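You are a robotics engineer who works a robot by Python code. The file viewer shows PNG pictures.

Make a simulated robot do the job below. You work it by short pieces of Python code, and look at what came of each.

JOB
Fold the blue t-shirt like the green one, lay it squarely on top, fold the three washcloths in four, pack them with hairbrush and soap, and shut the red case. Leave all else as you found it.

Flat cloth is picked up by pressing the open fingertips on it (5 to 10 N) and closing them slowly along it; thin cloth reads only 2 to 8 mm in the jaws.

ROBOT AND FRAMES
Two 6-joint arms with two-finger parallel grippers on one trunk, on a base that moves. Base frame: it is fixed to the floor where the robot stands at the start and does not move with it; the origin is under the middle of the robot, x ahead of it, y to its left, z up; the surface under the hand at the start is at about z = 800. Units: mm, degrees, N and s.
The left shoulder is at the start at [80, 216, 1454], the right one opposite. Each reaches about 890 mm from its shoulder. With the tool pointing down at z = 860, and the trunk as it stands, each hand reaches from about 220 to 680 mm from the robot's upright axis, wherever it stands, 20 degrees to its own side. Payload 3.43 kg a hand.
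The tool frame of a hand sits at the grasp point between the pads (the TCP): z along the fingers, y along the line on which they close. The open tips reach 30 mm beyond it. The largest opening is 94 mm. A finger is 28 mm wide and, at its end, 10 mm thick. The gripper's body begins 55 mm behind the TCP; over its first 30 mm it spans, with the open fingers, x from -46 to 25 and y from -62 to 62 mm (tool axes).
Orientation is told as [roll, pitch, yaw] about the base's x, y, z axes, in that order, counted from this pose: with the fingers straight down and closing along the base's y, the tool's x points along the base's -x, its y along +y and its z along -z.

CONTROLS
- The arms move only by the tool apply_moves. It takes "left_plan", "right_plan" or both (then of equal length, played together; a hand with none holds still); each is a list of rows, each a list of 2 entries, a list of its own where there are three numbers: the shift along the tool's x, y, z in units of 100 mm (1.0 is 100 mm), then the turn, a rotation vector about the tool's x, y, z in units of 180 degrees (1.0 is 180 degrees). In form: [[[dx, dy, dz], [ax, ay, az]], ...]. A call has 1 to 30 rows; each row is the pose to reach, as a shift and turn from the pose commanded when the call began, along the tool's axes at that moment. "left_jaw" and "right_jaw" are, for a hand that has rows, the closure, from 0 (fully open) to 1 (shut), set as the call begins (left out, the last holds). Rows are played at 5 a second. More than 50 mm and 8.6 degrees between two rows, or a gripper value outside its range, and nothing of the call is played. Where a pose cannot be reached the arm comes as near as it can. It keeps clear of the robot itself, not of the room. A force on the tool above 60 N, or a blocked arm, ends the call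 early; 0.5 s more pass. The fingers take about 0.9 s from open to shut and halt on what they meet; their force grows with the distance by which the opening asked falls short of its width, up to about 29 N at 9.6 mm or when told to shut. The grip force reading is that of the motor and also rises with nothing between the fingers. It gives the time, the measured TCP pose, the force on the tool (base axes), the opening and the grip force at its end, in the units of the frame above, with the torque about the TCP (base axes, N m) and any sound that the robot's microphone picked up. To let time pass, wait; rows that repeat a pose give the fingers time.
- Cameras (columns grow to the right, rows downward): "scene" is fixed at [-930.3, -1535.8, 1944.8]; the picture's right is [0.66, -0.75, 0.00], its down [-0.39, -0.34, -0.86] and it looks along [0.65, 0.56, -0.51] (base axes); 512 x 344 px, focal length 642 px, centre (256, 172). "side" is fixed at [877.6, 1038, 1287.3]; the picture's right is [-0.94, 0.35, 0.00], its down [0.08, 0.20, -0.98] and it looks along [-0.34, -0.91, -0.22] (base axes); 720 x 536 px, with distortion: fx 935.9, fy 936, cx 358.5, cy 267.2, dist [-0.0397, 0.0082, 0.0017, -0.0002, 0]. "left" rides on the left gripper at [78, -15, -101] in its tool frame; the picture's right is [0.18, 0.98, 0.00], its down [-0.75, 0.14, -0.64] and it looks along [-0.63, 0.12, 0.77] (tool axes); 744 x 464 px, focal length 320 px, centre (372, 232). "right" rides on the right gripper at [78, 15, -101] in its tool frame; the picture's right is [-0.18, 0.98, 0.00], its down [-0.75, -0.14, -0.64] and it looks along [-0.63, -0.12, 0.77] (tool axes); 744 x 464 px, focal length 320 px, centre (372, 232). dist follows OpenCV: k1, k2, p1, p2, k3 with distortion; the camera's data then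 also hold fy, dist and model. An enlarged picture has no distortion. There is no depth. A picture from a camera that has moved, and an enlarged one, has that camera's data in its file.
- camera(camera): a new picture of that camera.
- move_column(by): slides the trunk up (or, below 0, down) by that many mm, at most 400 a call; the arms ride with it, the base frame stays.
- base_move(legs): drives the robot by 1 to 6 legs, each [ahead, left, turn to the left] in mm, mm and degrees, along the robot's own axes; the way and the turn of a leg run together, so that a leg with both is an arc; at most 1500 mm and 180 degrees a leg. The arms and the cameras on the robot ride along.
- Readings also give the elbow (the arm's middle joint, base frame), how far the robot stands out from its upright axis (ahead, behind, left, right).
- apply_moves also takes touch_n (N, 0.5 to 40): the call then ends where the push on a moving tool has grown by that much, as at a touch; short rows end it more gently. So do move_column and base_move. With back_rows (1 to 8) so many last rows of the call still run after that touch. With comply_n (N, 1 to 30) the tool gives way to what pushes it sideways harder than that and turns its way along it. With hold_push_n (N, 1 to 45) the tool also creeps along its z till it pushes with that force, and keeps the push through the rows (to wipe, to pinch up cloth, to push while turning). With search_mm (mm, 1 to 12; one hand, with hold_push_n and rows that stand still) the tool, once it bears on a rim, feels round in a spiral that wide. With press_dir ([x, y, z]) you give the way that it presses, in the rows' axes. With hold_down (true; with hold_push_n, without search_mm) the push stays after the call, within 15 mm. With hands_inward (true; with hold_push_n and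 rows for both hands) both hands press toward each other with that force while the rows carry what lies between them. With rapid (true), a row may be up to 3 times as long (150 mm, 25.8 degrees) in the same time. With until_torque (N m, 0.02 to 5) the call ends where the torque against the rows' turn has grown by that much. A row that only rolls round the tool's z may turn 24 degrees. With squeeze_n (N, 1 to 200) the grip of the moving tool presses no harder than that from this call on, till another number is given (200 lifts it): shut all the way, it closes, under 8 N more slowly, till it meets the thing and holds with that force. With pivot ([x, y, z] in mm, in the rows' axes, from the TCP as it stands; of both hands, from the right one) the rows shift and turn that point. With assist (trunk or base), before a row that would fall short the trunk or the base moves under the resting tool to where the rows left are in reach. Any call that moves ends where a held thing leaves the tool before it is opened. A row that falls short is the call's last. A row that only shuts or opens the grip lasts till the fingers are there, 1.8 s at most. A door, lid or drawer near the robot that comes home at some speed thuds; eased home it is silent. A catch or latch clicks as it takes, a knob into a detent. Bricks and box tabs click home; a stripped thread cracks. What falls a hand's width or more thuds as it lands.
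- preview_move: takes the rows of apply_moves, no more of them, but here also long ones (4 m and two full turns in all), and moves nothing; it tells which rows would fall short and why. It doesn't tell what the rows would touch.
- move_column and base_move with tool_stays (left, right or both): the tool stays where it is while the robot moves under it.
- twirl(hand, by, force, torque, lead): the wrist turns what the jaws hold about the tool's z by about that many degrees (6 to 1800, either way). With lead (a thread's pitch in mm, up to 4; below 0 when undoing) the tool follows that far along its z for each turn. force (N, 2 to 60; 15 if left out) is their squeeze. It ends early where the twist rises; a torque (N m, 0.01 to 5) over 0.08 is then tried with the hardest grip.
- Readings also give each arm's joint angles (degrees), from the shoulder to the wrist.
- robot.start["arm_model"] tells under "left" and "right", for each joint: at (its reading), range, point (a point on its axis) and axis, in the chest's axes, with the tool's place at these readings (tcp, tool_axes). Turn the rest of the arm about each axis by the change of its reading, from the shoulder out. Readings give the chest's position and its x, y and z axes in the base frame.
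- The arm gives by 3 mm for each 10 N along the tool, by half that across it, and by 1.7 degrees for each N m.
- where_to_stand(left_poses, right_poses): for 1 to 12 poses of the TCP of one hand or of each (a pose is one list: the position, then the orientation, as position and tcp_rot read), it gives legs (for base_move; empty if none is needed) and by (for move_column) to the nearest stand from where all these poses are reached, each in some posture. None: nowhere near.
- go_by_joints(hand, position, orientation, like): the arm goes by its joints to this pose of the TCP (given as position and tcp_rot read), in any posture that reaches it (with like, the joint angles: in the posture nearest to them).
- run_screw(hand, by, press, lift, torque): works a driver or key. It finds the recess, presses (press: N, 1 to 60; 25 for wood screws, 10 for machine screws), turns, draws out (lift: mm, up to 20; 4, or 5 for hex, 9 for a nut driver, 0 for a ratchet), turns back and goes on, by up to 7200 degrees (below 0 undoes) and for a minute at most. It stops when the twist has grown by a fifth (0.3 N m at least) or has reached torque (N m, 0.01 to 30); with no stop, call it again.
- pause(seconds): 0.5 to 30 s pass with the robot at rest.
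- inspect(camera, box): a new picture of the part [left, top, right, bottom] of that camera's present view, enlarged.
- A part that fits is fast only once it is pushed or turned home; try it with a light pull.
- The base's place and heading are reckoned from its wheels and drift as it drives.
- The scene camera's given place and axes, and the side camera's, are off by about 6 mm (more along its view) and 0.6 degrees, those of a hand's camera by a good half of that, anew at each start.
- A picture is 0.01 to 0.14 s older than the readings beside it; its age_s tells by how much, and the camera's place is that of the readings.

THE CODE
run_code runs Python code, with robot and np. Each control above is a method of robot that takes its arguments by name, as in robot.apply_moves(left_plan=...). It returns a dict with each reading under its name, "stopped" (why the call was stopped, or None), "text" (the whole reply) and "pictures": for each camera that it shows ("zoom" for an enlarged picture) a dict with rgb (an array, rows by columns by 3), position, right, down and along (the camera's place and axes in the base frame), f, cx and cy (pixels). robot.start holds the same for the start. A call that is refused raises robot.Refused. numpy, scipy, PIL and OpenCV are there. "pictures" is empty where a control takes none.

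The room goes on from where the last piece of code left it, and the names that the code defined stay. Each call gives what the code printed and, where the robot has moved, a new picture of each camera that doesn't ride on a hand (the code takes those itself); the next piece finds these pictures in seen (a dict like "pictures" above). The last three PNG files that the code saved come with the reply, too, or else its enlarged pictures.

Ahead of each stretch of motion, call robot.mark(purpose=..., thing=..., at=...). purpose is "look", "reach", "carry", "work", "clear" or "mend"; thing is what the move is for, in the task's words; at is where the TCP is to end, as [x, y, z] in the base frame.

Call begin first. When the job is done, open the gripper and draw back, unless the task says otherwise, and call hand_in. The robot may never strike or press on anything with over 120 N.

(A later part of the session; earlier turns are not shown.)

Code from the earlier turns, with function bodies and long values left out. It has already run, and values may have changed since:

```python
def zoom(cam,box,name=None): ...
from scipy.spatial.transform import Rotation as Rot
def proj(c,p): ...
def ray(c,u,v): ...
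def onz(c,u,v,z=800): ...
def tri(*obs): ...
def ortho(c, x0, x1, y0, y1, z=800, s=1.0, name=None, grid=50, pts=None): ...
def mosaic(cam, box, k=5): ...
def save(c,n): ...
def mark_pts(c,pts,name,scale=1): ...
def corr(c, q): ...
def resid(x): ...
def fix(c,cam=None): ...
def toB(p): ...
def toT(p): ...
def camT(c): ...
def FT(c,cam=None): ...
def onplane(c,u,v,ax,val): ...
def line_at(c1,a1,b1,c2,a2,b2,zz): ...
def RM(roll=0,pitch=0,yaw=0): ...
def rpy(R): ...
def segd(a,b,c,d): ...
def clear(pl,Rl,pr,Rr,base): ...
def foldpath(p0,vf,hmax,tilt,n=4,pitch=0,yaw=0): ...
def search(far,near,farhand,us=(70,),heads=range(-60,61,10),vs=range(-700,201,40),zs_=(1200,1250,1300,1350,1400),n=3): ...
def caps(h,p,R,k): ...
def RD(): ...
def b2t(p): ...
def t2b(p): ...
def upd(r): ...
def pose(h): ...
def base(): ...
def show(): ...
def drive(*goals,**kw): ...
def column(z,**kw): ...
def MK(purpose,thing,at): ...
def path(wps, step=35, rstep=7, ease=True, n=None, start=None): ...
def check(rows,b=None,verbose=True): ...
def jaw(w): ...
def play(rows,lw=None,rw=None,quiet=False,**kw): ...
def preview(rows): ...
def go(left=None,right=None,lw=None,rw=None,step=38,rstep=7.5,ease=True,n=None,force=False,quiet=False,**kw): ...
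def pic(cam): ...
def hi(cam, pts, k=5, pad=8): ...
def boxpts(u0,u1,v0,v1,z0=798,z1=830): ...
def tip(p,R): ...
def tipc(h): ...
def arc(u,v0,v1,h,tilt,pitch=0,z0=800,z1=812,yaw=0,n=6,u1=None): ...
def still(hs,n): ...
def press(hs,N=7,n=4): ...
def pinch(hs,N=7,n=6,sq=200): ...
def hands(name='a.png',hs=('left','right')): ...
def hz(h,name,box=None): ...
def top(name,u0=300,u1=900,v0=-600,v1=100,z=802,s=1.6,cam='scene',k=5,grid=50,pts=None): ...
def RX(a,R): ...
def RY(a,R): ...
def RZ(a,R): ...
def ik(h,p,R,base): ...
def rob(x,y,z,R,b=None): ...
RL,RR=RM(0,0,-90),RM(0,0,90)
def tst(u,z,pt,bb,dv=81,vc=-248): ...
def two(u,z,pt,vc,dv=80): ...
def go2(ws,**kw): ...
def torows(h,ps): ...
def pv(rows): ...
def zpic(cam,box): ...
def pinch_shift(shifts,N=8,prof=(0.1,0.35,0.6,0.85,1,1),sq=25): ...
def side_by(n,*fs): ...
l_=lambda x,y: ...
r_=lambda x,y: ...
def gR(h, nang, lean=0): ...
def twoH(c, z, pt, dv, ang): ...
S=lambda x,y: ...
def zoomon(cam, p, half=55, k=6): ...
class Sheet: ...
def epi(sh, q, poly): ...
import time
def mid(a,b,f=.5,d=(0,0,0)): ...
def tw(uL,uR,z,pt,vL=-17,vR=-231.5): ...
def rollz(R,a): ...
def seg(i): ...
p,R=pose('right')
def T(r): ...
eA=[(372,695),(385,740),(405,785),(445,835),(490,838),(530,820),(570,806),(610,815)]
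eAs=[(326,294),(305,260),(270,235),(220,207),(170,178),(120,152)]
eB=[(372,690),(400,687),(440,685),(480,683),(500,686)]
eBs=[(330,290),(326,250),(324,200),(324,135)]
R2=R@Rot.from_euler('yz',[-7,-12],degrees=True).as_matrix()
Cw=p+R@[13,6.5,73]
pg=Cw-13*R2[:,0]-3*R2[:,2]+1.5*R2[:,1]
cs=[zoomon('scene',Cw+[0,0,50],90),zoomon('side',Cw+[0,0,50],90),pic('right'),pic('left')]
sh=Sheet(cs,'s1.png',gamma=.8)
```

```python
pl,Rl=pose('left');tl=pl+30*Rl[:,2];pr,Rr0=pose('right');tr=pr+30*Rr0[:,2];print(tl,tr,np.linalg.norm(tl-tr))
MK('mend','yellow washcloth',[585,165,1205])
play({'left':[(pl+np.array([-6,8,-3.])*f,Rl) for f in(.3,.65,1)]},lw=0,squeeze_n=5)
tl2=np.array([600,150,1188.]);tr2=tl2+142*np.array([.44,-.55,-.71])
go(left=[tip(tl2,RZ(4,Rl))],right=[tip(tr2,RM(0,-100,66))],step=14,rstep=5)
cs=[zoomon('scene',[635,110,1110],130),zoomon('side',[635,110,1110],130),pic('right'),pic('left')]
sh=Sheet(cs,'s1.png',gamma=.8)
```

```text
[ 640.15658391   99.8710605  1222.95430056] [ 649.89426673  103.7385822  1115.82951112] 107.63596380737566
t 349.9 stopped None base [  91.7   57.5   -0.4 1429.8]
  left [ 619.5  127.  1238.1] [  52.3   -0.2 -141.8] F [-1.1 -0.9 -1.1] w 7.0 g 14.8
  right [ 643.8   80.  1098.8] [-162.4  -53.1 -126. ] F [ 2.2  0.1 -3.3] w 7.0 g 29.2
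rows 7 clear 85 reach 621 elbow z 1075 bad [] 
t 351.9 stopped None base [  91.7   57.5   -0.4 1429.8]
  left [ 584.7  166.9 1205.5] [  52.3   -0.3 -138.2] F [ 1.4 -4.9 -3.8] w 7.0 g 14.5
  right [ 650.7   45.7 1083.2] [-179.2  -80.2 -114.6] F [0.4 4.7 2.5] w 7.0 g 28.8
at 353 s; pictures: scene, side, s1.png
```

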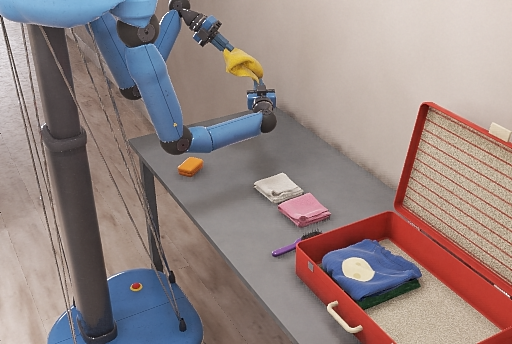

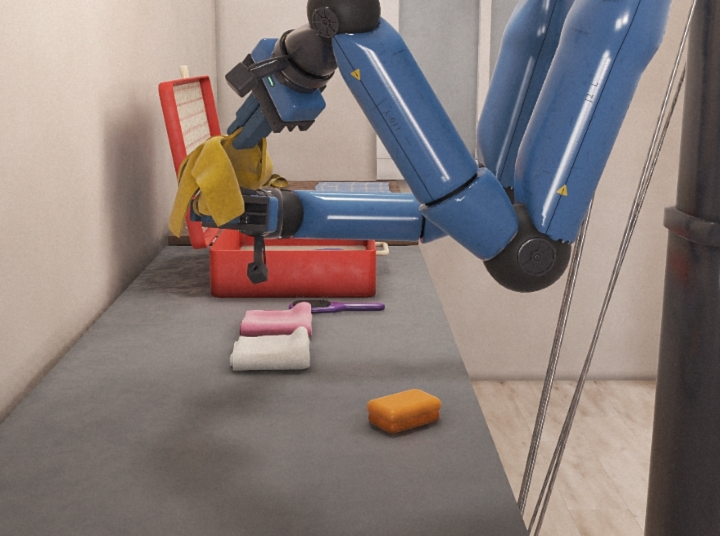

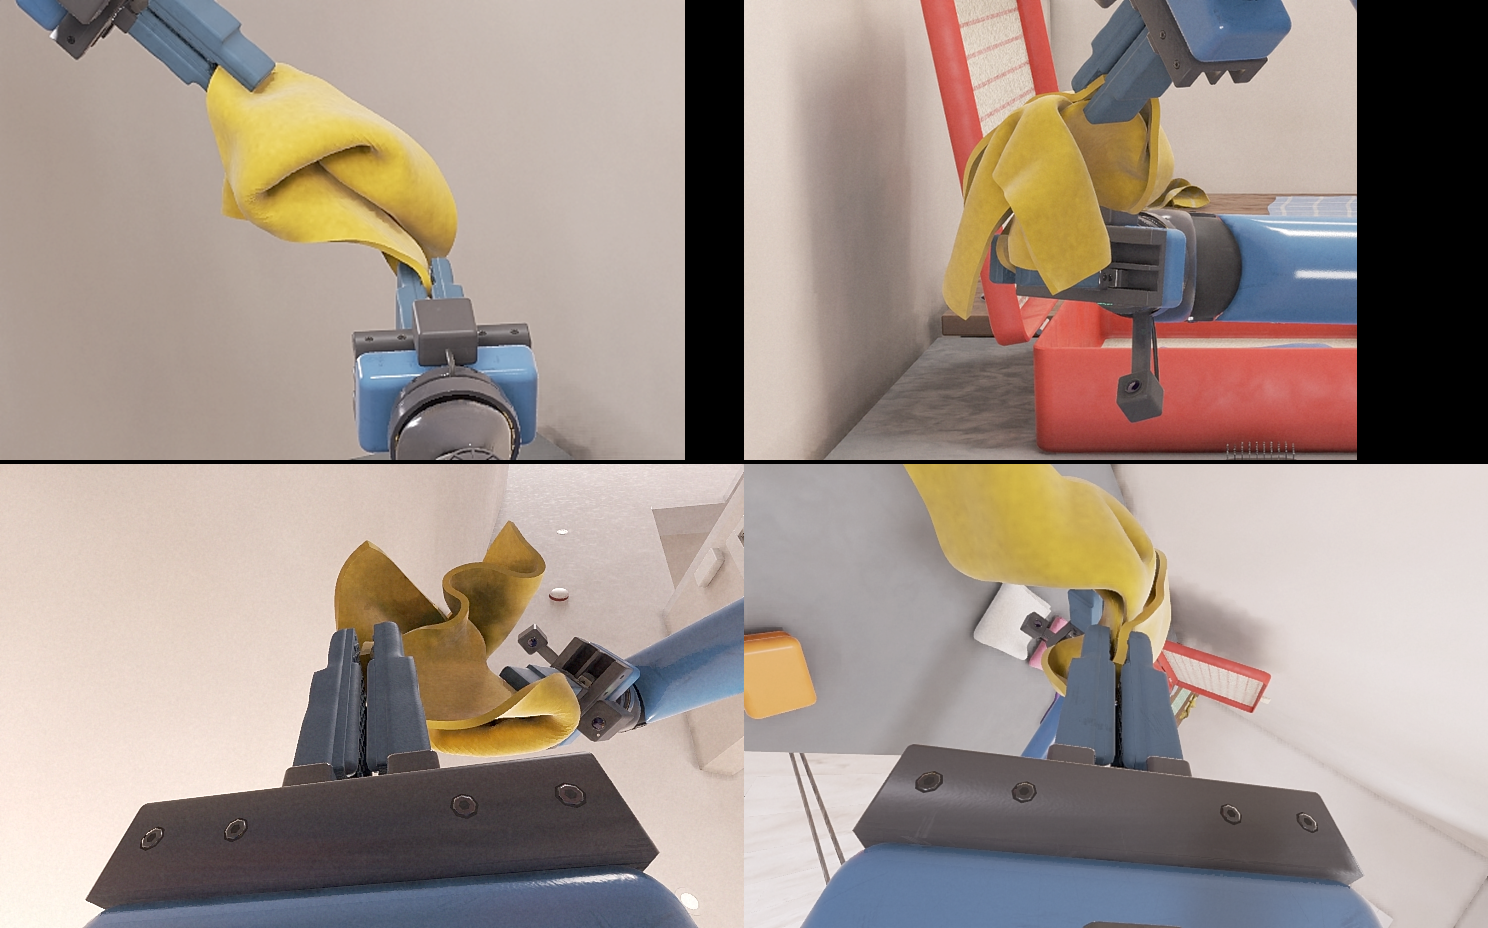

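```python
pl,Rl=pose('left');d=np.array([.45,-.58,-.68])
play({'left':[(pl-d*s,Rl) for s in(5,10,15,20)]},touch_n=13)
cs=[zoomon('scene',[625,110,1130],110),zoomon('side',[625,110,1130],110),zpic('right',[270,110,490,247]),zpic('left',[270,90,490,227])]
sh=Sheet(cs,'s1.png',gamma=.8)
```

```text
t 353.8 stopped None base [  91.7   57.5   -0.4 1429.9]
  left [ 576.7  176.2 1216. ] [  52.2   -0.4 -138.3] F [ 4.5 -9.3 -9.3] w 6.9 g 14.4
  right [ 650.2   47.7 1084.9] [-178.1  -80.2 -115.6] F [-2.   8.8  6.5] w 7.0 g 28.6
at 355 s; pictures: scene, side, s1.png
```

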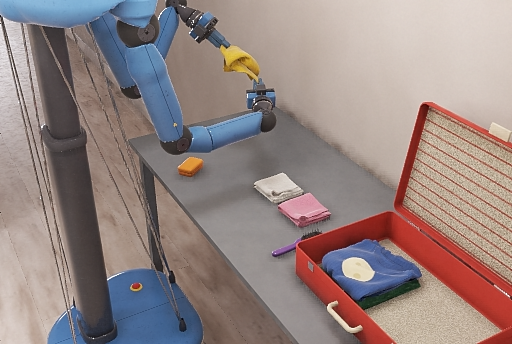

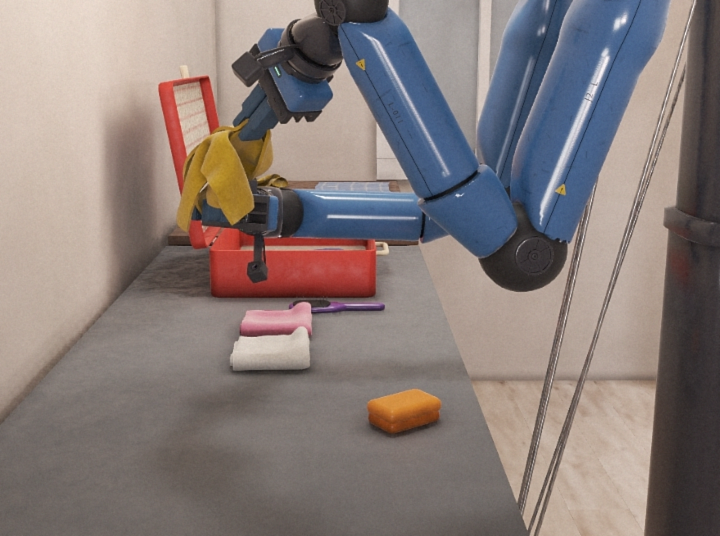

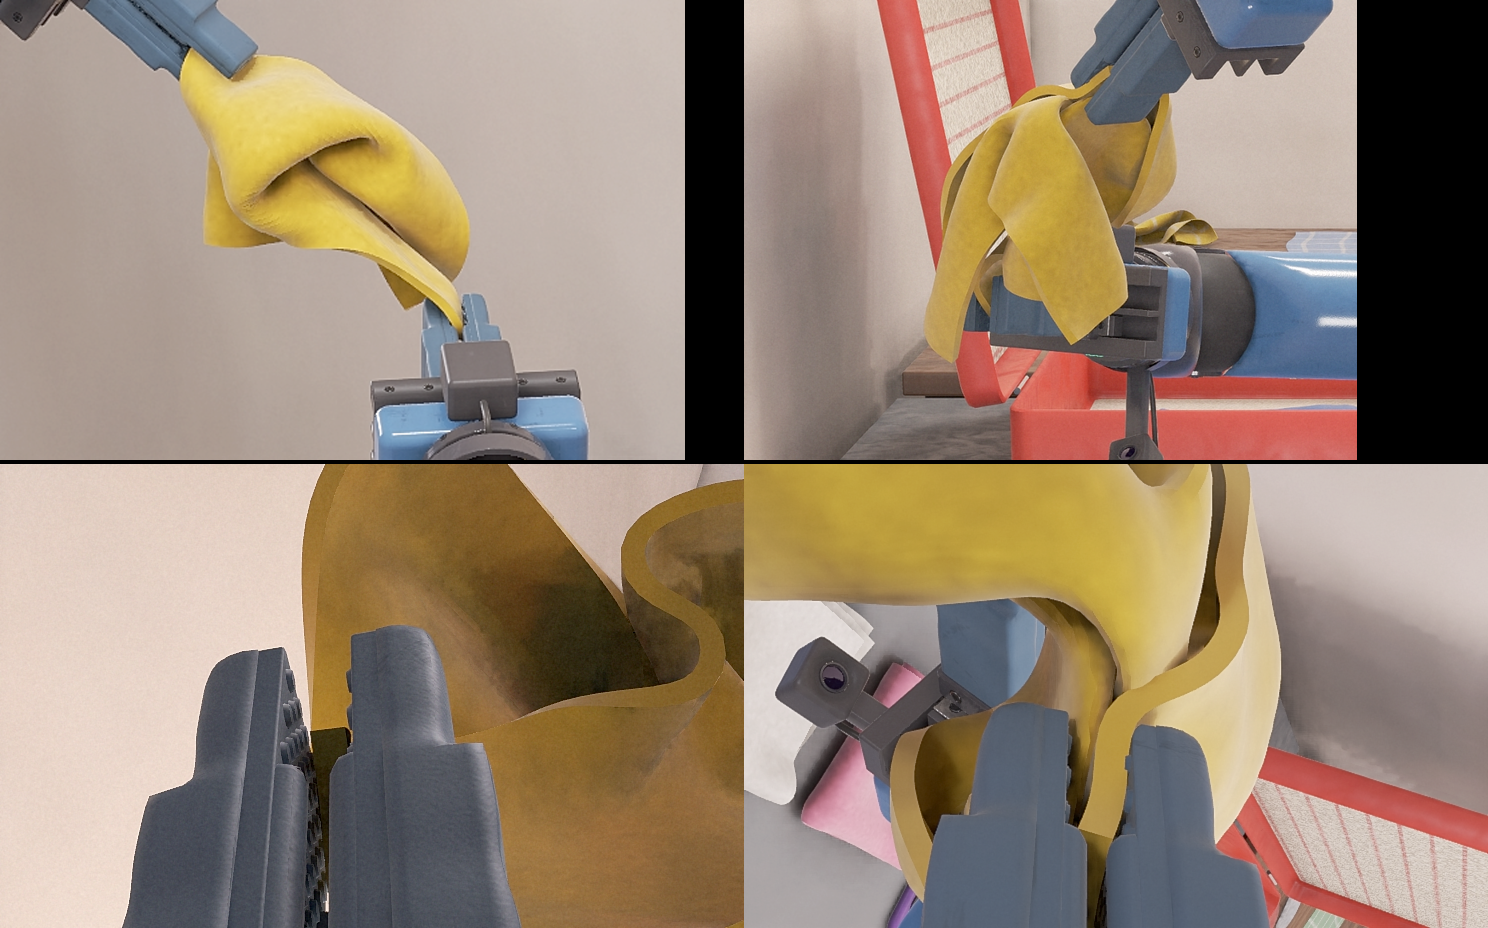

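```python
pl,Rl=pose('left');pr,Rr0=pose('right')
Rhr=gR('right',-15,55);HR=tip([695,25,1222],Rhr)
A_R=mid((pr,Rr0),HR,.62);A_R=tip([688,48,1172],A_R[1])
A_L=tip([622,128,1185],Rl)
rowsA=path({'left':[tip([612,138,1185],Rl),A_L],'right':[tip([668,62,1120],mid((pr,Rr0),HR,.25)[1]),A_R]},30,7)
print(check(rowsA),[round(np.linalg.norm(a[0]+30*a[1][:,2]-b[0]-30*b[1][:,2])) for a,b in zip(rowsA['left'],rowsA['right'])])
B_L=tip([575,175,1085],RM(0,-68,-50))
rowsB=path({'left':[tip([580,178,1190],mid(A_L,B_L,.25)[1]),B_L],'right':[mid(A_R,HR),HR]},30,7.5,start={'left':A_L,'right':A_R})
print(check(rowsB))
for h in('left','right'): print(h,[ik(h,*r,base())['q'].round().tolist() for r in (rowsA[h]+rowsB[h])[::4]])
```

```text
rows 11 clear 59 reach 539 elbow z 1071 bad [] 
(np.float64(59.48118840699149), []) [147, 136, 126, 118, 112, 108, 104, 102, 101, 103, 105]
rows 13 clear 67 reach 418 elbow z 1066 bad [] 
(np.float64(66.61038898924262), [])
left [[5.0, 12.0, 138.0, -41.0, -107.0, -114.0], [1.0, 12.0, 135.0, -38.0, -103.0, -115.0], [-0.0, 13.0, 133.0, -37.0, -102.0, -114.0], [7.0, 10.0, 137.0, -45.0, -105.0, -105.0], [13.0, 5.0, 138.0, -53.0, -101.0, -81.0], [15.0, -5.0, 133.0, -56.0, -89.0, -64.0]]
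right [[3.0, 6.0, 89.0, 95.0, -62.0, 90.0], [6.0, 4.0, 111.0, 57.0, -61.0, 66.0], [15.0, 10.0, 123.0, 20.0, -76.0, 52.0], [23.0, 18.0, 125.0, -4.0, -89.0, 52.0], [30.0, 23.0, 122.0, -23.0, -96.0, 57.0], [33.0, 26.0, 120.0, -33.0, -98.0, 61.0]]
at 355 s; pictures: none, as the robot has not moved
```

```python
MK('mend','yellow washcloth',HR[0])
play(rowsA,quiet=True)
rowsB=path({'left':[tip([580,178,1190],mid(A_L,B_L,.25)[1]),B_L],'right':[mid(A_R,HR),HR]},30,7.5)
play(rowsB,lw=44,squeeze_n=200);time.sleep(2.5)
cs=[zoomon('scene',[690,30,1060],190),zoomon('side',[690,30,1060],190),pic('right'),pic('left')]
sh=Sheet(cs,'s1.png',gamma=.8)
```

```text
t 361.0 stopped None base [  91.7   57.5   -0.4 1429.8]
  left [ 557.6  195.9 1096. ] [ -0.2 -68.  -49.5] F [-3.7 -0.3 -1.5] w 43.9 g 0.1
  right [ 670.6   32.3 1239.3] [-55.    0.   75.1] F [ 0.6  0.  -2.6] w 6.6 g 28.9
at 365 s; pictures: scene, side, s1.png
```

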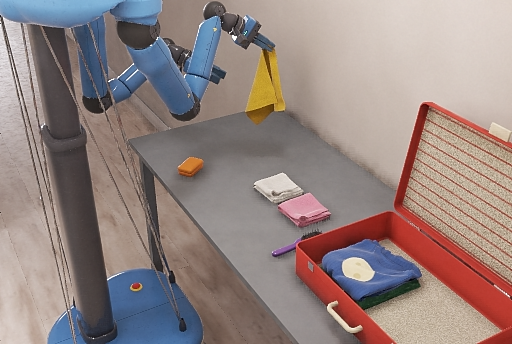

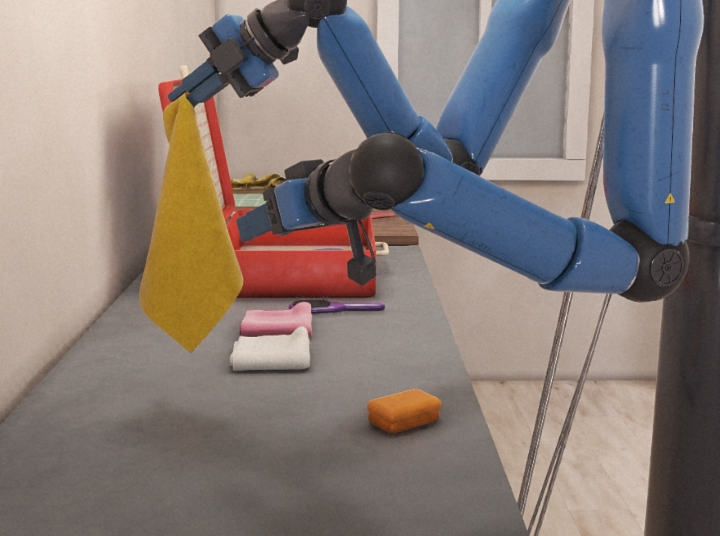

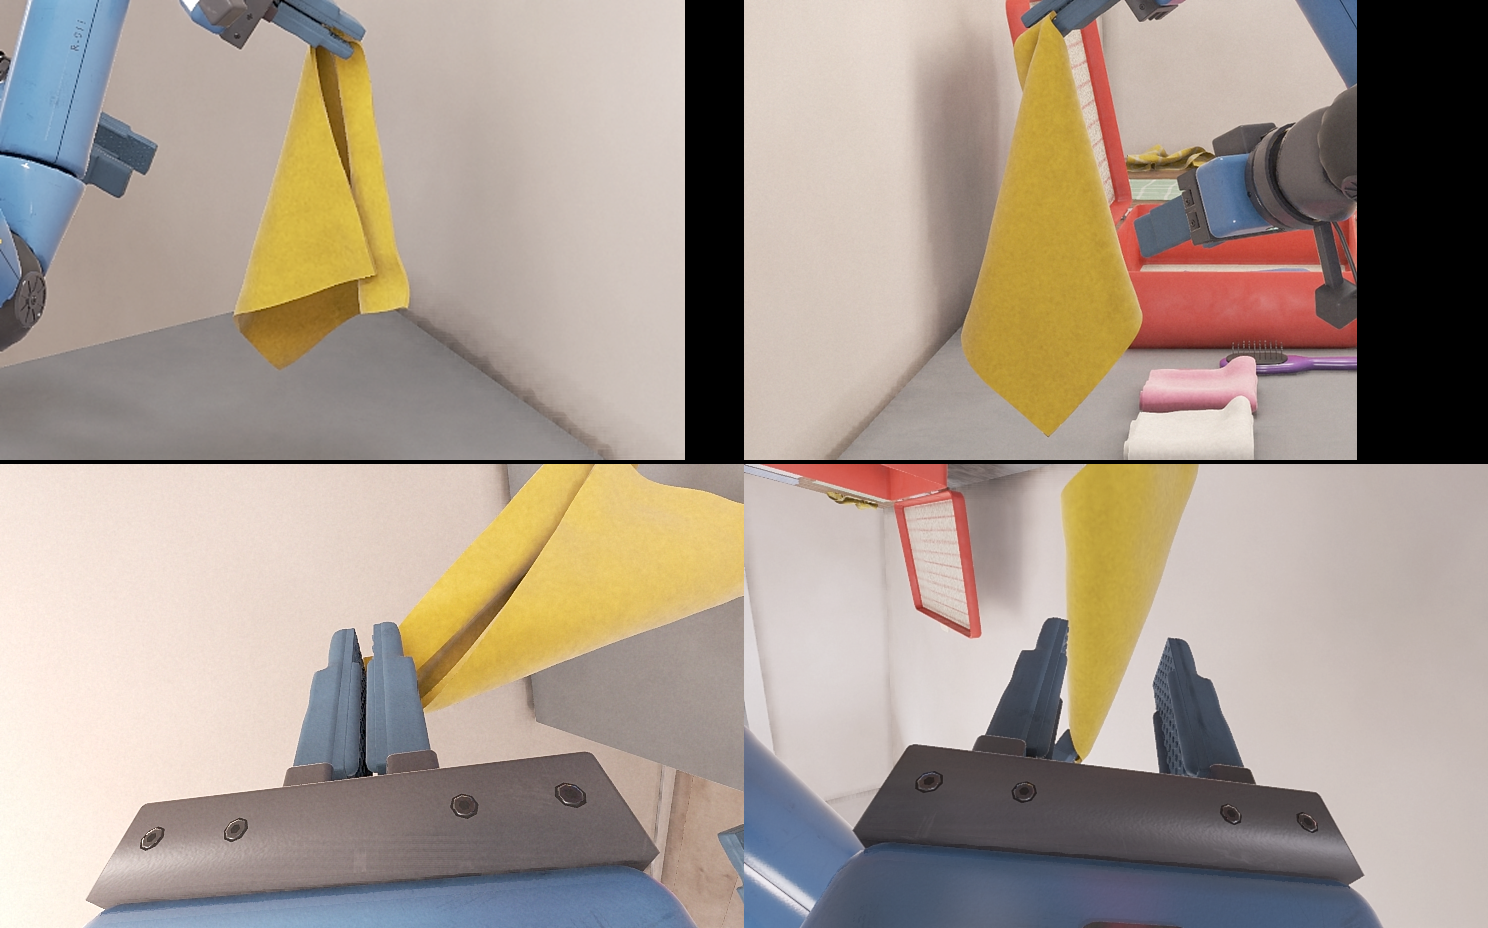

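```python
cs=[zoomon('scene',[690,10,1030],80),zpic('right',[420,0,744,200]),zoomon('scene',[700,25,1215],45),zpic('right',[290,130,470,260])]
sh=Sheet(cs,'s1.png',gamma=.8)
```

```text
at 367 s; pictures: s1.png
```

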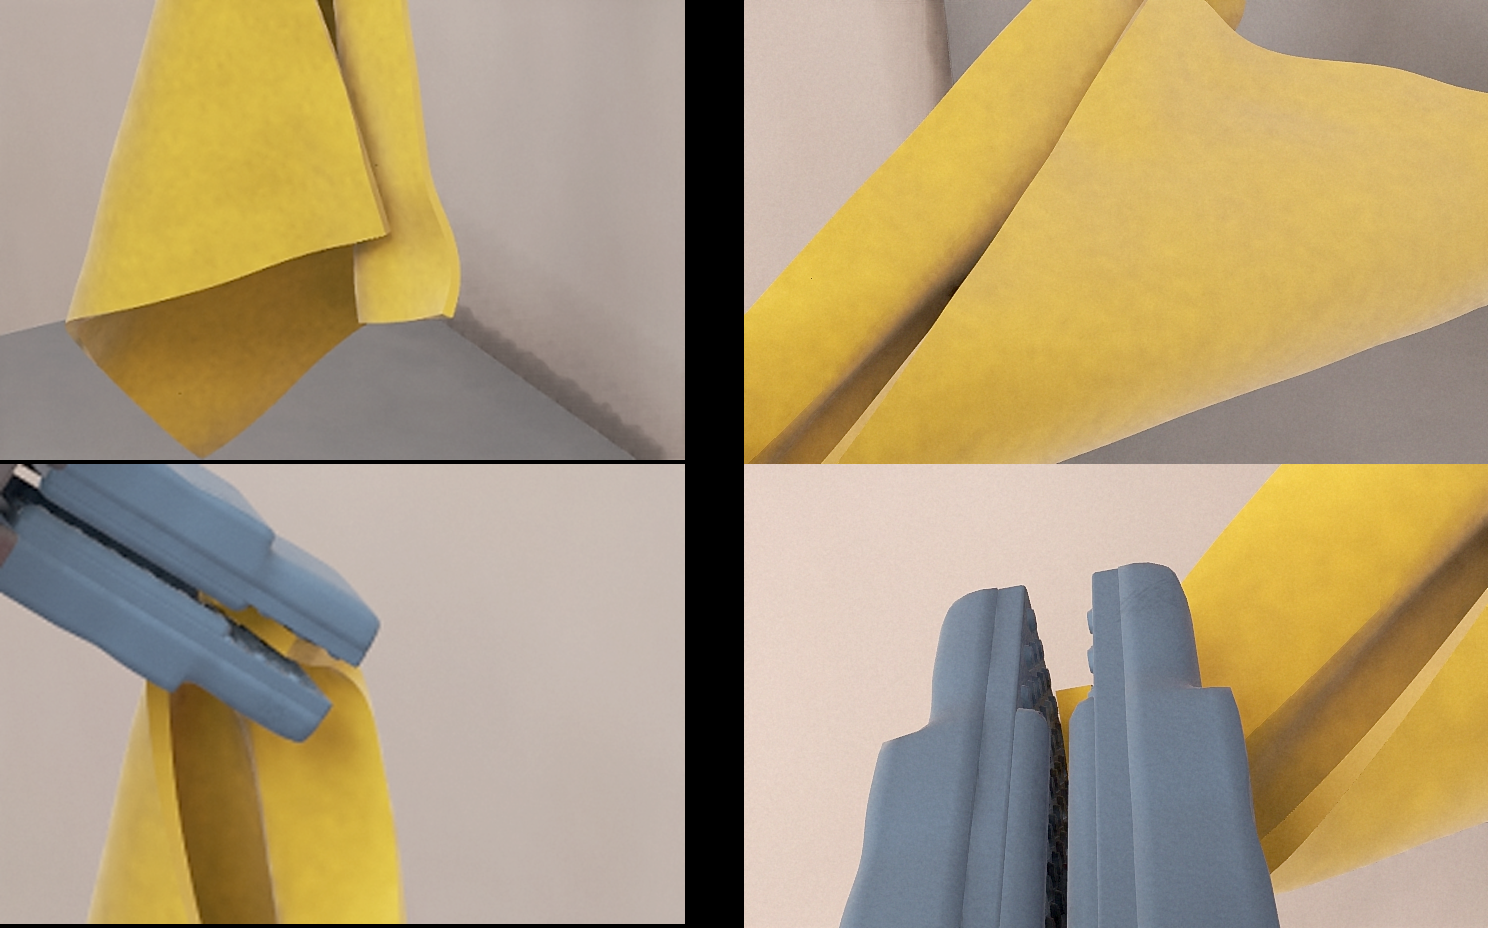

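```python
cs=[zoomon('scene',[690,10,1000],100),zoomon('side',[690,30,1000],100),pic('right'),pic('left')]
sh=Sheet(cs,'s1.png',gamma=.8)
pr,Rr0=pose('right');print(pr+Rr0@[10,0,17])
```

```text
[ 681.48791673   19.0902658  1229.54920058]
at 367 s; pictures: s1.png
```

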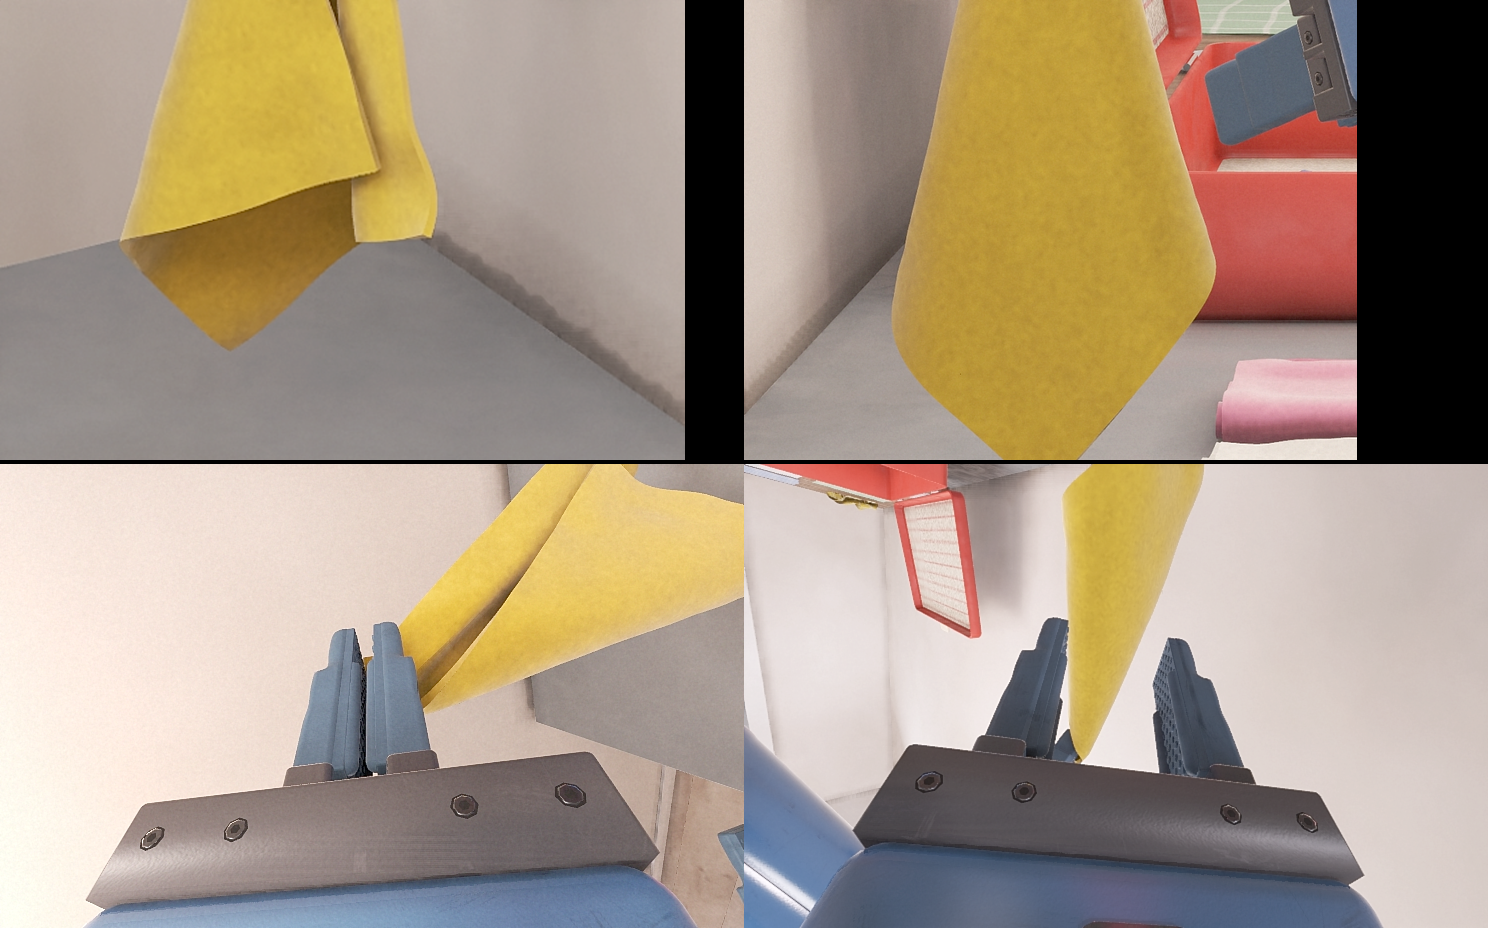

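```python
lowS=[(378,170),(340,179),(300,191),(250,208),(200,222),(160,231),(122,240)]
for q in [(622,465),(634,480),(660,490),(700,495),(742,503)]: print('rim',q,sh.curve(q,lowS))
upS=[(378,170),(365,125),(350,70),(338,30),(328,0)]
for q in [(595,466),(570,505),(545,548)]: print('edge',q,sh.curve(q,upS))
print('Y4',sh.tri((230,348),(1043,500)))
for z in (975,985,995,1005): print(z,onz(cs[0],356,240,z).round(1),onz(cs[0],432,236,z).round(1),onz(cs[0],378,170,z+20).round(1))
print('sil',sh.curve((1215,268),[(122,240),(135,262),(160,285)]),sh.tri((893,325),(435,215)))
```

```text
rim (622, 465) (array([ 680.7,   -3.6, 1031.5]), [0.1, 0.1])
rim (634, 480) (array([ 677.3,    6.5, 1025.7]), [0.2, 0.2])
rim (660, 490) (array([ 666.4,   16.3, 1019.5]), [0.2, 0.2])
rim (700, 495) (array([ 650.4,   24.6, 1013.3]), [0.0, 0.0])
rim (742, 503) (array([ 634.7,   33.9, 1007.7]), [0.2, 0.2])
edge (595, 466) (array([ 695.7,   -8.1, 1033.4]), [1.1, 1.1])
edge (570, 505) (array([ 697.4,    7.7, 1056. ]), [0.0, 0.0])
edge (545, 548) (array([ 696. ,   24.3, 1085.7]), [0.0, 0.0])
Y4 (array([630.6,  -7.8, 979.5]), [13.7, 13.7])
975 [717.6  44.8 975. ] [748.8  31.4 975. ] [741.6  66.3 995. ]
985 [706.5  26.2 985. ] [737.4  13.  985. ] [ 730.    47.1 1005. ]
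995 [695.5   7.6 995. ] [726.   -5.4 995. ] [ 718.5   27.9 1015. ]
1005 [ 684.4  -10.9 1005. ] [ 714.6  -23.9 1005. ] [ 706.9    8.7 1025. ]
sil (array([614.2,  67.9, 991.4]), [1.8, 1.8]) (array([759.5,  53.7, 968.5]), [6.2, 6.2])
at 367 s; pictures: none, as the robot has not moved
```

```python
def spin(nang,phi,lam):
    ax=np.array([np.sin(np.radians(phi)),-np.cos(np.radians(phi)),0])
    return Rot.from_rotvec(ax*np.radians(lam)).as_matrix()@RZ(nang,RR)
print(np.round(spin(-15,-15,55)-pose('right')[1],2).max())
print(robot.start['arm_model']['right'] if False else [(j['range']) for j in robot.start['arm_model']['right']['joints']] if 'joints' in robot.start['arm_model']['right'] else robot.start['arm_model']['right'].keys())
for phi,lam,t in [(60,58,[700,50,1205]),(40,55,[710,50,1205])]:
    W=[tip(np.array([695,25,1222])+(np.array(t)-[695,25,1222])*s,spin(-15-150*s,-15+(phi+15)*s,55+(lam-55)*s-28*s*(1-s))) for s in(.2,.4,.6,.8,1)]
    rows=path({'right':W},30,7.5);check(rows);print([ik('right',*r,base())['q'].round().tolist() for r in rows['right'][::5]+rows['right'][-1:]]);pv({'right':rows['right'][:30]})
```

```text
-0.0
dict_keys(['at', 'range', 'point', 'axis', 'slides', 'tcp', 'tool_axes'])
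rows 27 clear 154 reach 443 elbow z 1116 bad [] 
[[35.0, 27.0, 118.0, -38.0, -99.0, 60.0], [29.0, 26.0, 122.0, -22.0, -99.0, 28.0], [23.0, 25.0, 123.0, -5.0, -99.0, -5.0], [17.0, 25.0, 123.0, 11.0, -98.0, -38.0], [11.0, 25.0, 119.0, 27.0, -96.0, -69.0], [6.0, 26.0, 113.0, 43.0, -94.0, -99.0], [5.0, 26.0, 112.0, 44.0, -94.0, -101.0]]
every row is in reach
rows 25 clear 154 reach 417 elbow z 1112 bad [] 
[[35.0, 27.0, 118.0, -38.0, -99.0, 60.0], [30.0, 27.0, 120.0, -25.0, -101.0, 27.0], [25.0, 27.0, 121.0, -12.0, -101.0, -8.0], [21.0, 26.0, 121.0, 0.0, -99.0, -43.0], [16.0, 25.0, 120.0, 13.0, -95.0, -76.0], [13.0, 23.0, 119.0, 22.0, -90.0, -98.0]]
every row is in reach
at 367 s; pictures: scene, side
```

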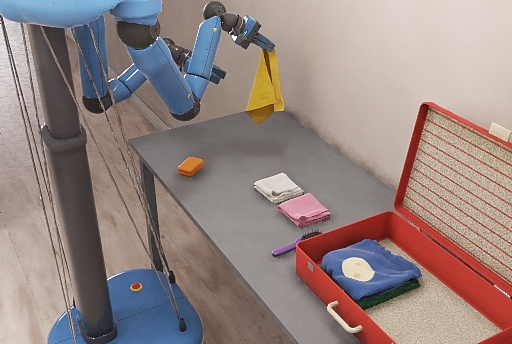

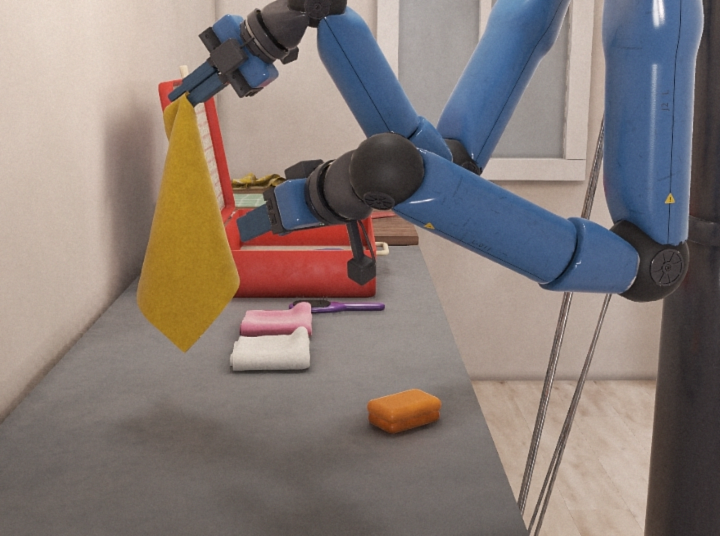

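```python
phi,lam,t=60,58,[700,50,1212]
W=[tip(np.array([695,25,1222])+(np.array(t)-[695,25,1222])*s,spin(-15-150*s,-15+(phi+15)*s,55+(lam-55)*s-28*s*(1-s))) for s in(.2,.4,.6,.8,1)]
MK('work','yellow washcloth',W[-1][0])
go(right=W,step=30,rstep=7.8);time.sleep(2.5)
cs=[zoomon('scene',[690,50,1060],190),zoomon('side',[690,50,1060],190),pic('right'),pic('left')]
sh=Sheet(cs,'s1.png',gamma=.8)
```

```text
rows 26 clear 155 reach 442 elbow z 1118 bad [] 
t 372.7 stopped None base [  91.7   57.5   -0.4 1429.8]
  left [ 557.3  196.  1096.3] [  0.1 -68.  -49.9] F [-3.7 -0.3 -1.6] w 43.9 g 0.0
  right [ 687.2   27.5 1228.3] [ 48.4  36.6 -58.2] F [ 0.6 -0.7  0.5] w 2.5 g 29.2
at 377 s; pictures: scene, side, s1.png
```

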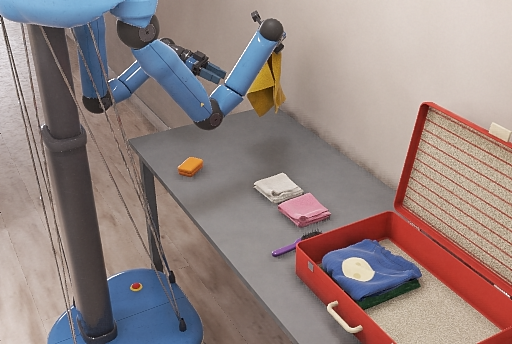

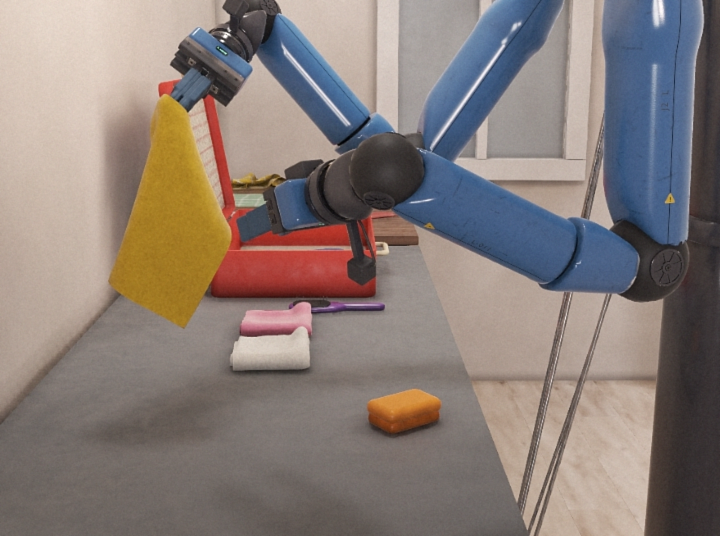

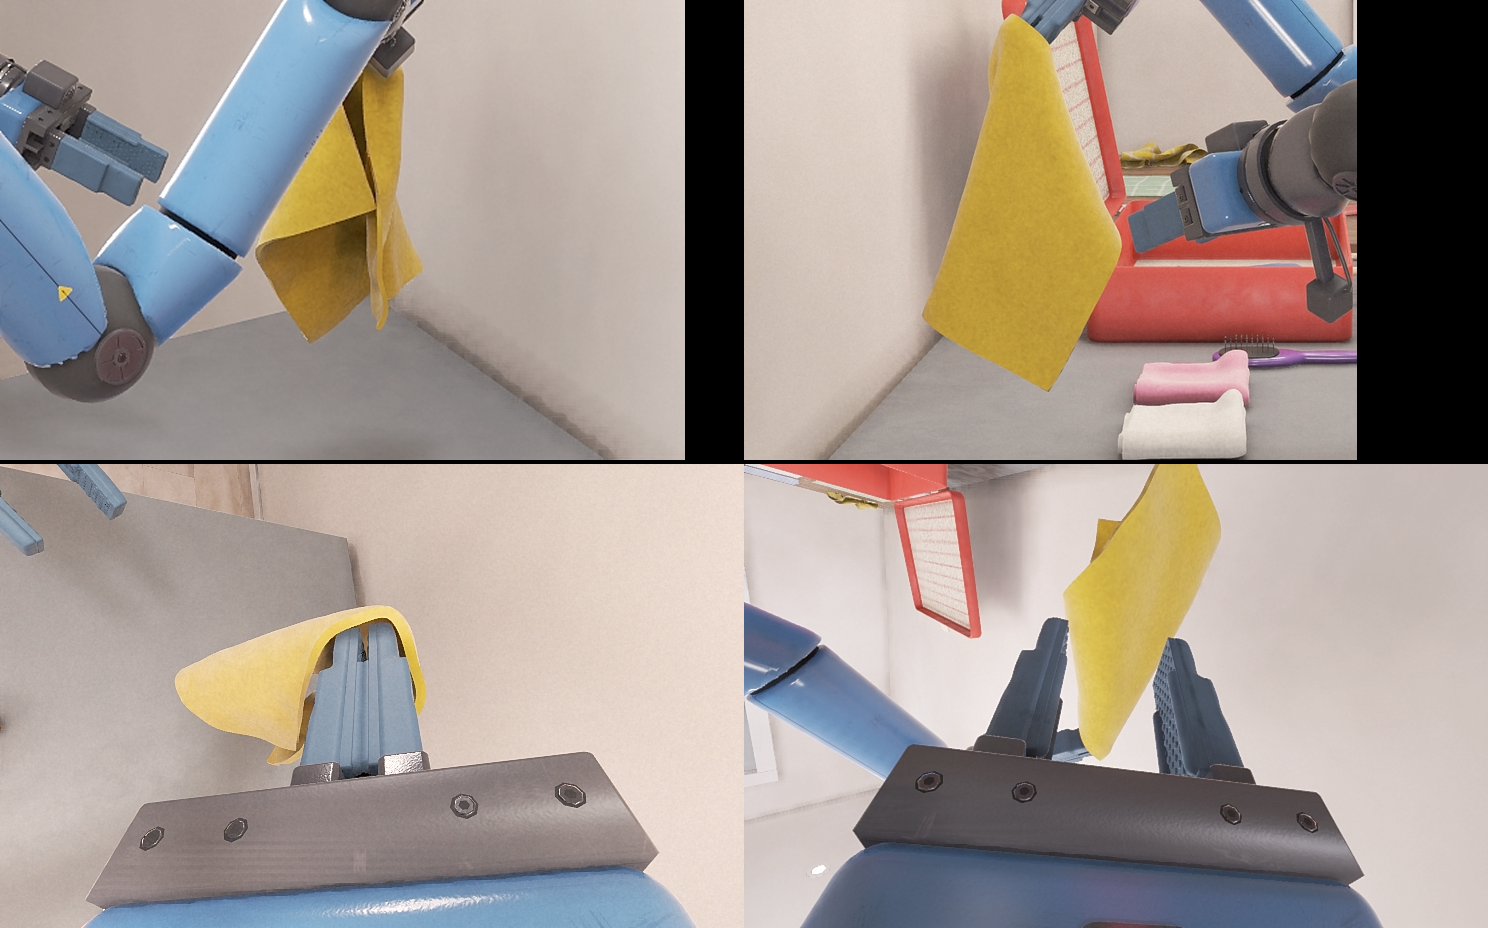

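```python
show()
cs=[zoomon('side',[705,50,1200],55),zpic('right',[250,110,490,330]),zoomon('scene',[700,30,1060],110),zpic('left',[250,0,550,310])]
sh=Sheet(cs,'s1.png',gamma=.8)
```

```text
t 372.7 stopped None base [  91.7   57.5   -0.4 1429.8]
  left [ 557.3  196.  1096.3] [  0.1 -68.  -49.9] F [-3.7 -0.3 -1.6] w 43.9 g 0.0
  right [ 687.2   27.5 1228.3] [ 48.4  36.6 -58.2] F [ 0.6 -0.7  0.5] w 2.5 g 29.2
at 378 s; pictures: s1.png
```

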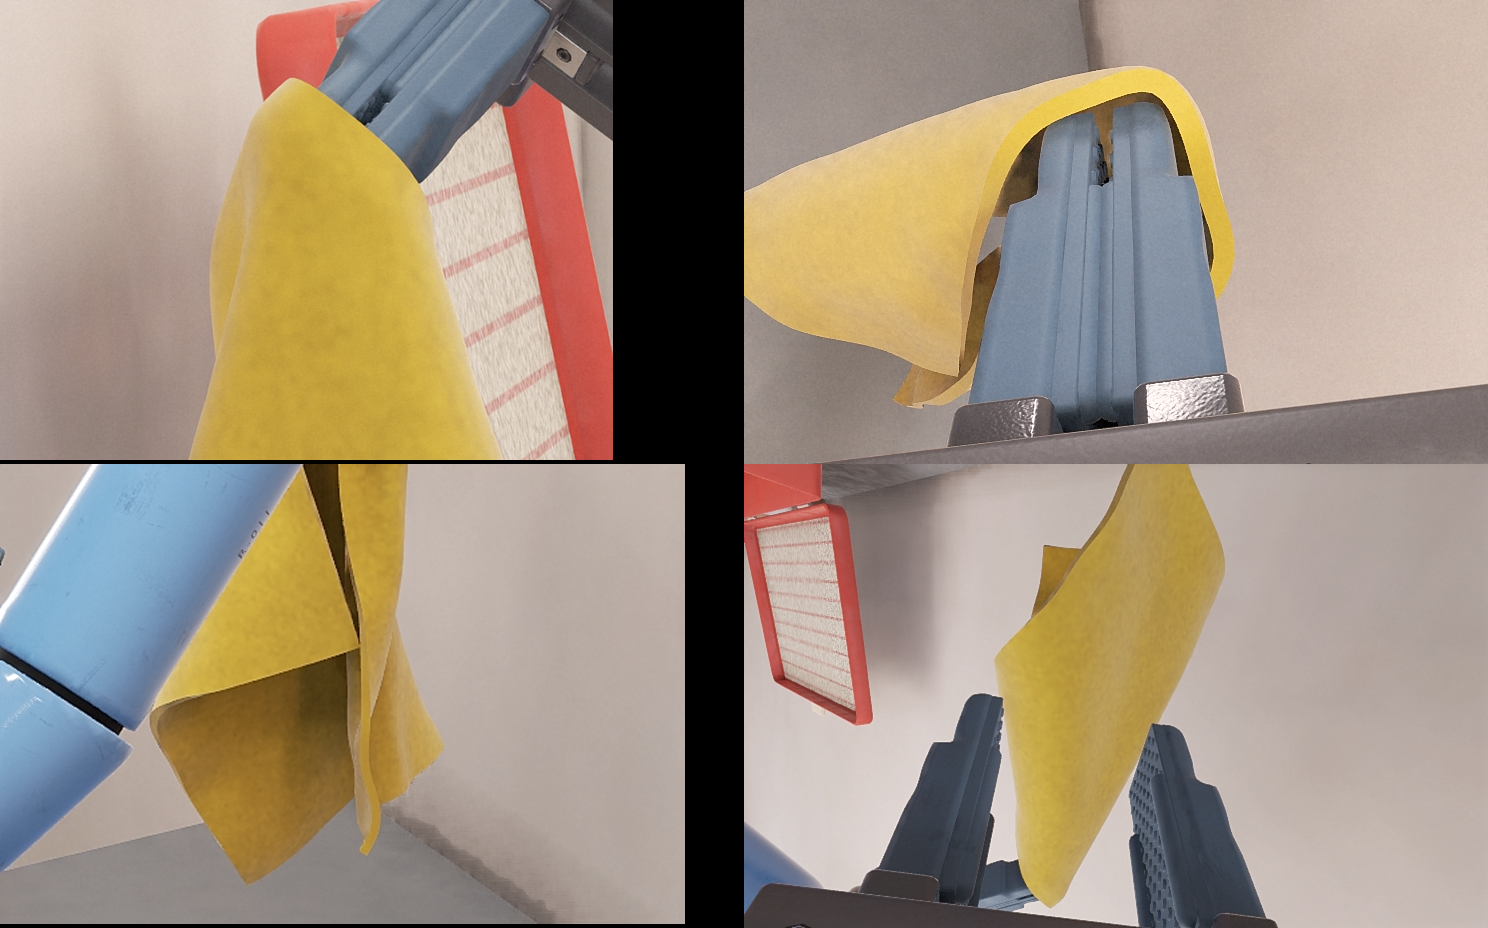

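```python
print('Y1',sh.tri((358,647),(958,375)))
rimR=[(958,375),(920,362),(890,345),(850,337),(800,327),(760,305),(744,296)]
for q in [(320,657),(280,669),(230,683),(190,694)]: print(q,sh.curve(q,rimR))
edR=[(958,375),(963,320),(970,260),(985,200)]
for q in [(345,605),(330,555),(315,505)]: print('e',q,sh.curve(q,edR))
print('Y3',sh.tri((365,853),(1044,546)));print('sil',sh.tri((152,710),(996,658)))
print(robot.start['arm_model']['left']['range'])
```

```text
Y1 (array([ 693. ,    6.3, 1093.4]), [1.1, 1.1])
(320, 657) (array([ 678.6,   14.8, 1088.7]), [0.1, 0.1])
(280, 669) (array([ 662.6,   24.3, 1082.6]), [0.0, 0.0])
(230, 683) (array([ 641.2,   34. , 1076.6]), [0.0, 0.0])
(190, 694) (array([ 627.7,   45.4, 1069.7]), [1.4, 1.4])
e (345, 605) (array([ 686.4,    6.6, 1115.7]), [0.8, 0.8])
e (330, 555) (array([ 678.7,    6.8, 1141.8]), [0.5, 0.5])
e (315, 505) (array([ 671.2,    7. , 1167.6]), [0.2, 0.2])
Y3 (array([695.2,   0.1, 990.5]), [0.3, 0.3])
sil (array([ 618.1,   67.2, 1060.4]), [4.4, 4.4])
[[-107.0, 107.0], [-66.0, 124.0], [0.0, 0.0], [2.0, 147.0], [-164.0, 164.0], [-115.0, 115.0], [-172.0, 172.0]]
at 378 s; pictures: none, as the robot has not moved
```

```python
pr,Rr0=pose('right');tr=pr+30*Rr0[:,2];Y3=np.array([695,0,990.5])
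for da,t1 in [(-80,[715,50,1212]),(-90,[715,40,1212])]:
    t1=np.array(t1,float);A1=t1+Rot.from_euler('z',da,degrees=True).apply(Y3-tr)
    yw=70+da;Rg=RM(0,-85,yw)
    pre=A1-45*Rg[:,2]-13*Rg[:,0];fin=A1+27*Rg[:,2]-13*Rg[:,0]
    rows=path({'right':[tip((tr+t1)/2,RZ(da/2,Rr0)),tip(t1,RZ(da,Rr0)),tip(t1,RZ(da,Rr0))],'left':[tip([585,135,1035],RM(0,-77,(-50+yw)/2)),tip(pre,Rg),tip(fin,Rg)]},30,5.5)
    print(da,A1.round(),pre.round(),end=' ');check(rows);print(pv({h:r[:30] for h,r in rows.items()}))
    print([ik(h,*rows[h][-1],base())['q'].round().tolist() for h in rows])
```

```text
-80 [665.  46. 990.] [ 622.   54. 1007.] rows 18 clear 74 reach 536 elbow z 1066 bad [(14, 'right', ['q7'], array([  38.,   29.,  108.,  -46.,  -94., -170.])), (15, 'right', ['q7'], array([  38.,   29.,  108.,  -46.,  -95., -171.]))] [(17, 'right', ['q7'], array([  38.,   29.,  108.,  -46.,  -95., -171.]))]
every row is in reach
True
[[38.0, 29.0, 108.0, -46.0, -95.0, -171.0], [-33.0, -1.0, 90.0, 81.0, -24.0, 82.0]]
-90 [666.  45. 990.] [ 625.   60. 1007.] rows 20 clear 106 reach 530 elbow z 1066 bad [(15, 'right', ['q7'], array([  38.,   30.,  106.,  -49.,  -96., -173.])), (16, 'right', ['q7'], array([  39.,   32.,  102.,  -53.,  -99., -177.]))] [(19, 'right', ['q7'], array([  39.,   32.,  102.,  -53.,  -99., -178.]))]
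right hand would fall short: row 17, 18, 19, 20 (row 17: joint 6 at its end (1 is at the shoulder); short by 2.0 mm and 6.0 degrees; another posture of the arm reaches the last pose; with assist the robot looks for a place from which the rows are in reach)
False
[[39.0, 32.0, 102.0, -53.0, -99.0, -178.0], [-27.0, -3.0, 91.0, 65.0, -8.0, 66.0]]
at 378 s; pictures: scene, side
```

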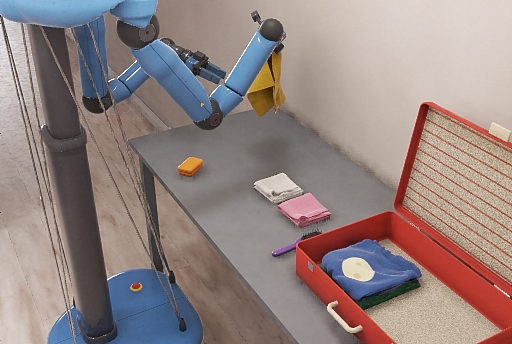

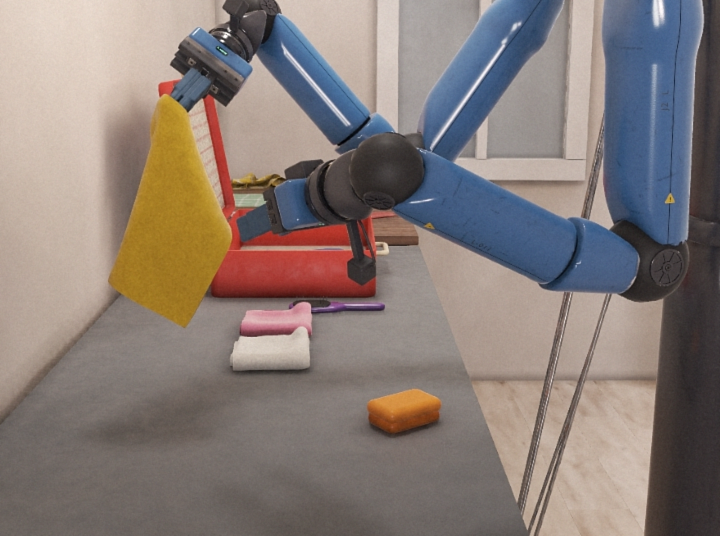

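```python
da=-70;t1=np.array([715,55,1218.]);A1=t1+Rot.from_euler('z',da,degrees=True).apply(Y3-tr)
yw=70+da;Rg=RM(0,-85,yw);pre=A1-55*Rg[:,2]-13*Rg[:,0]
MK('reach','yellow washcloth',tip(pre,Rg)[0])
go(right=[tip((tr+t1)/2,RZ(da/2,Rr0)),tip(t1,RZ(da,Rr0))],left=[tip([580,125,1035],RM(0,-76,(-50+yw)/2)),tip(pre,Rg)],step=30,rstep=5)
time.sleep(2.5)
cs=[zoomon('scene',A1+[20,0,40],110),zoomon('side',A1+[20,0,40],110),pic('right'),pic('left')]
sh=Sheet(cs,'s1.png',gamma=.8,pts=tipc('left'))
```

```text
rows 16 clear 35 reach 502 elbow z 1066 bad [] 
t 381.6 stopped None base [  91.8   57.4   -0.4 1429.8]
  left [ 582.9   42.6 1016.8] [  0.9 -85.4  -1.1] F [-2.9 -1.7 -1.1] w 43.9 g 0.1
  right [ 690.1   59.9 1234.1] [  48.5   36.6 -128.2] F [-0.5 -0.1 -0.9] w 2.5 g 29.1
at 382 s; pictures: scene, side, s1.png
```

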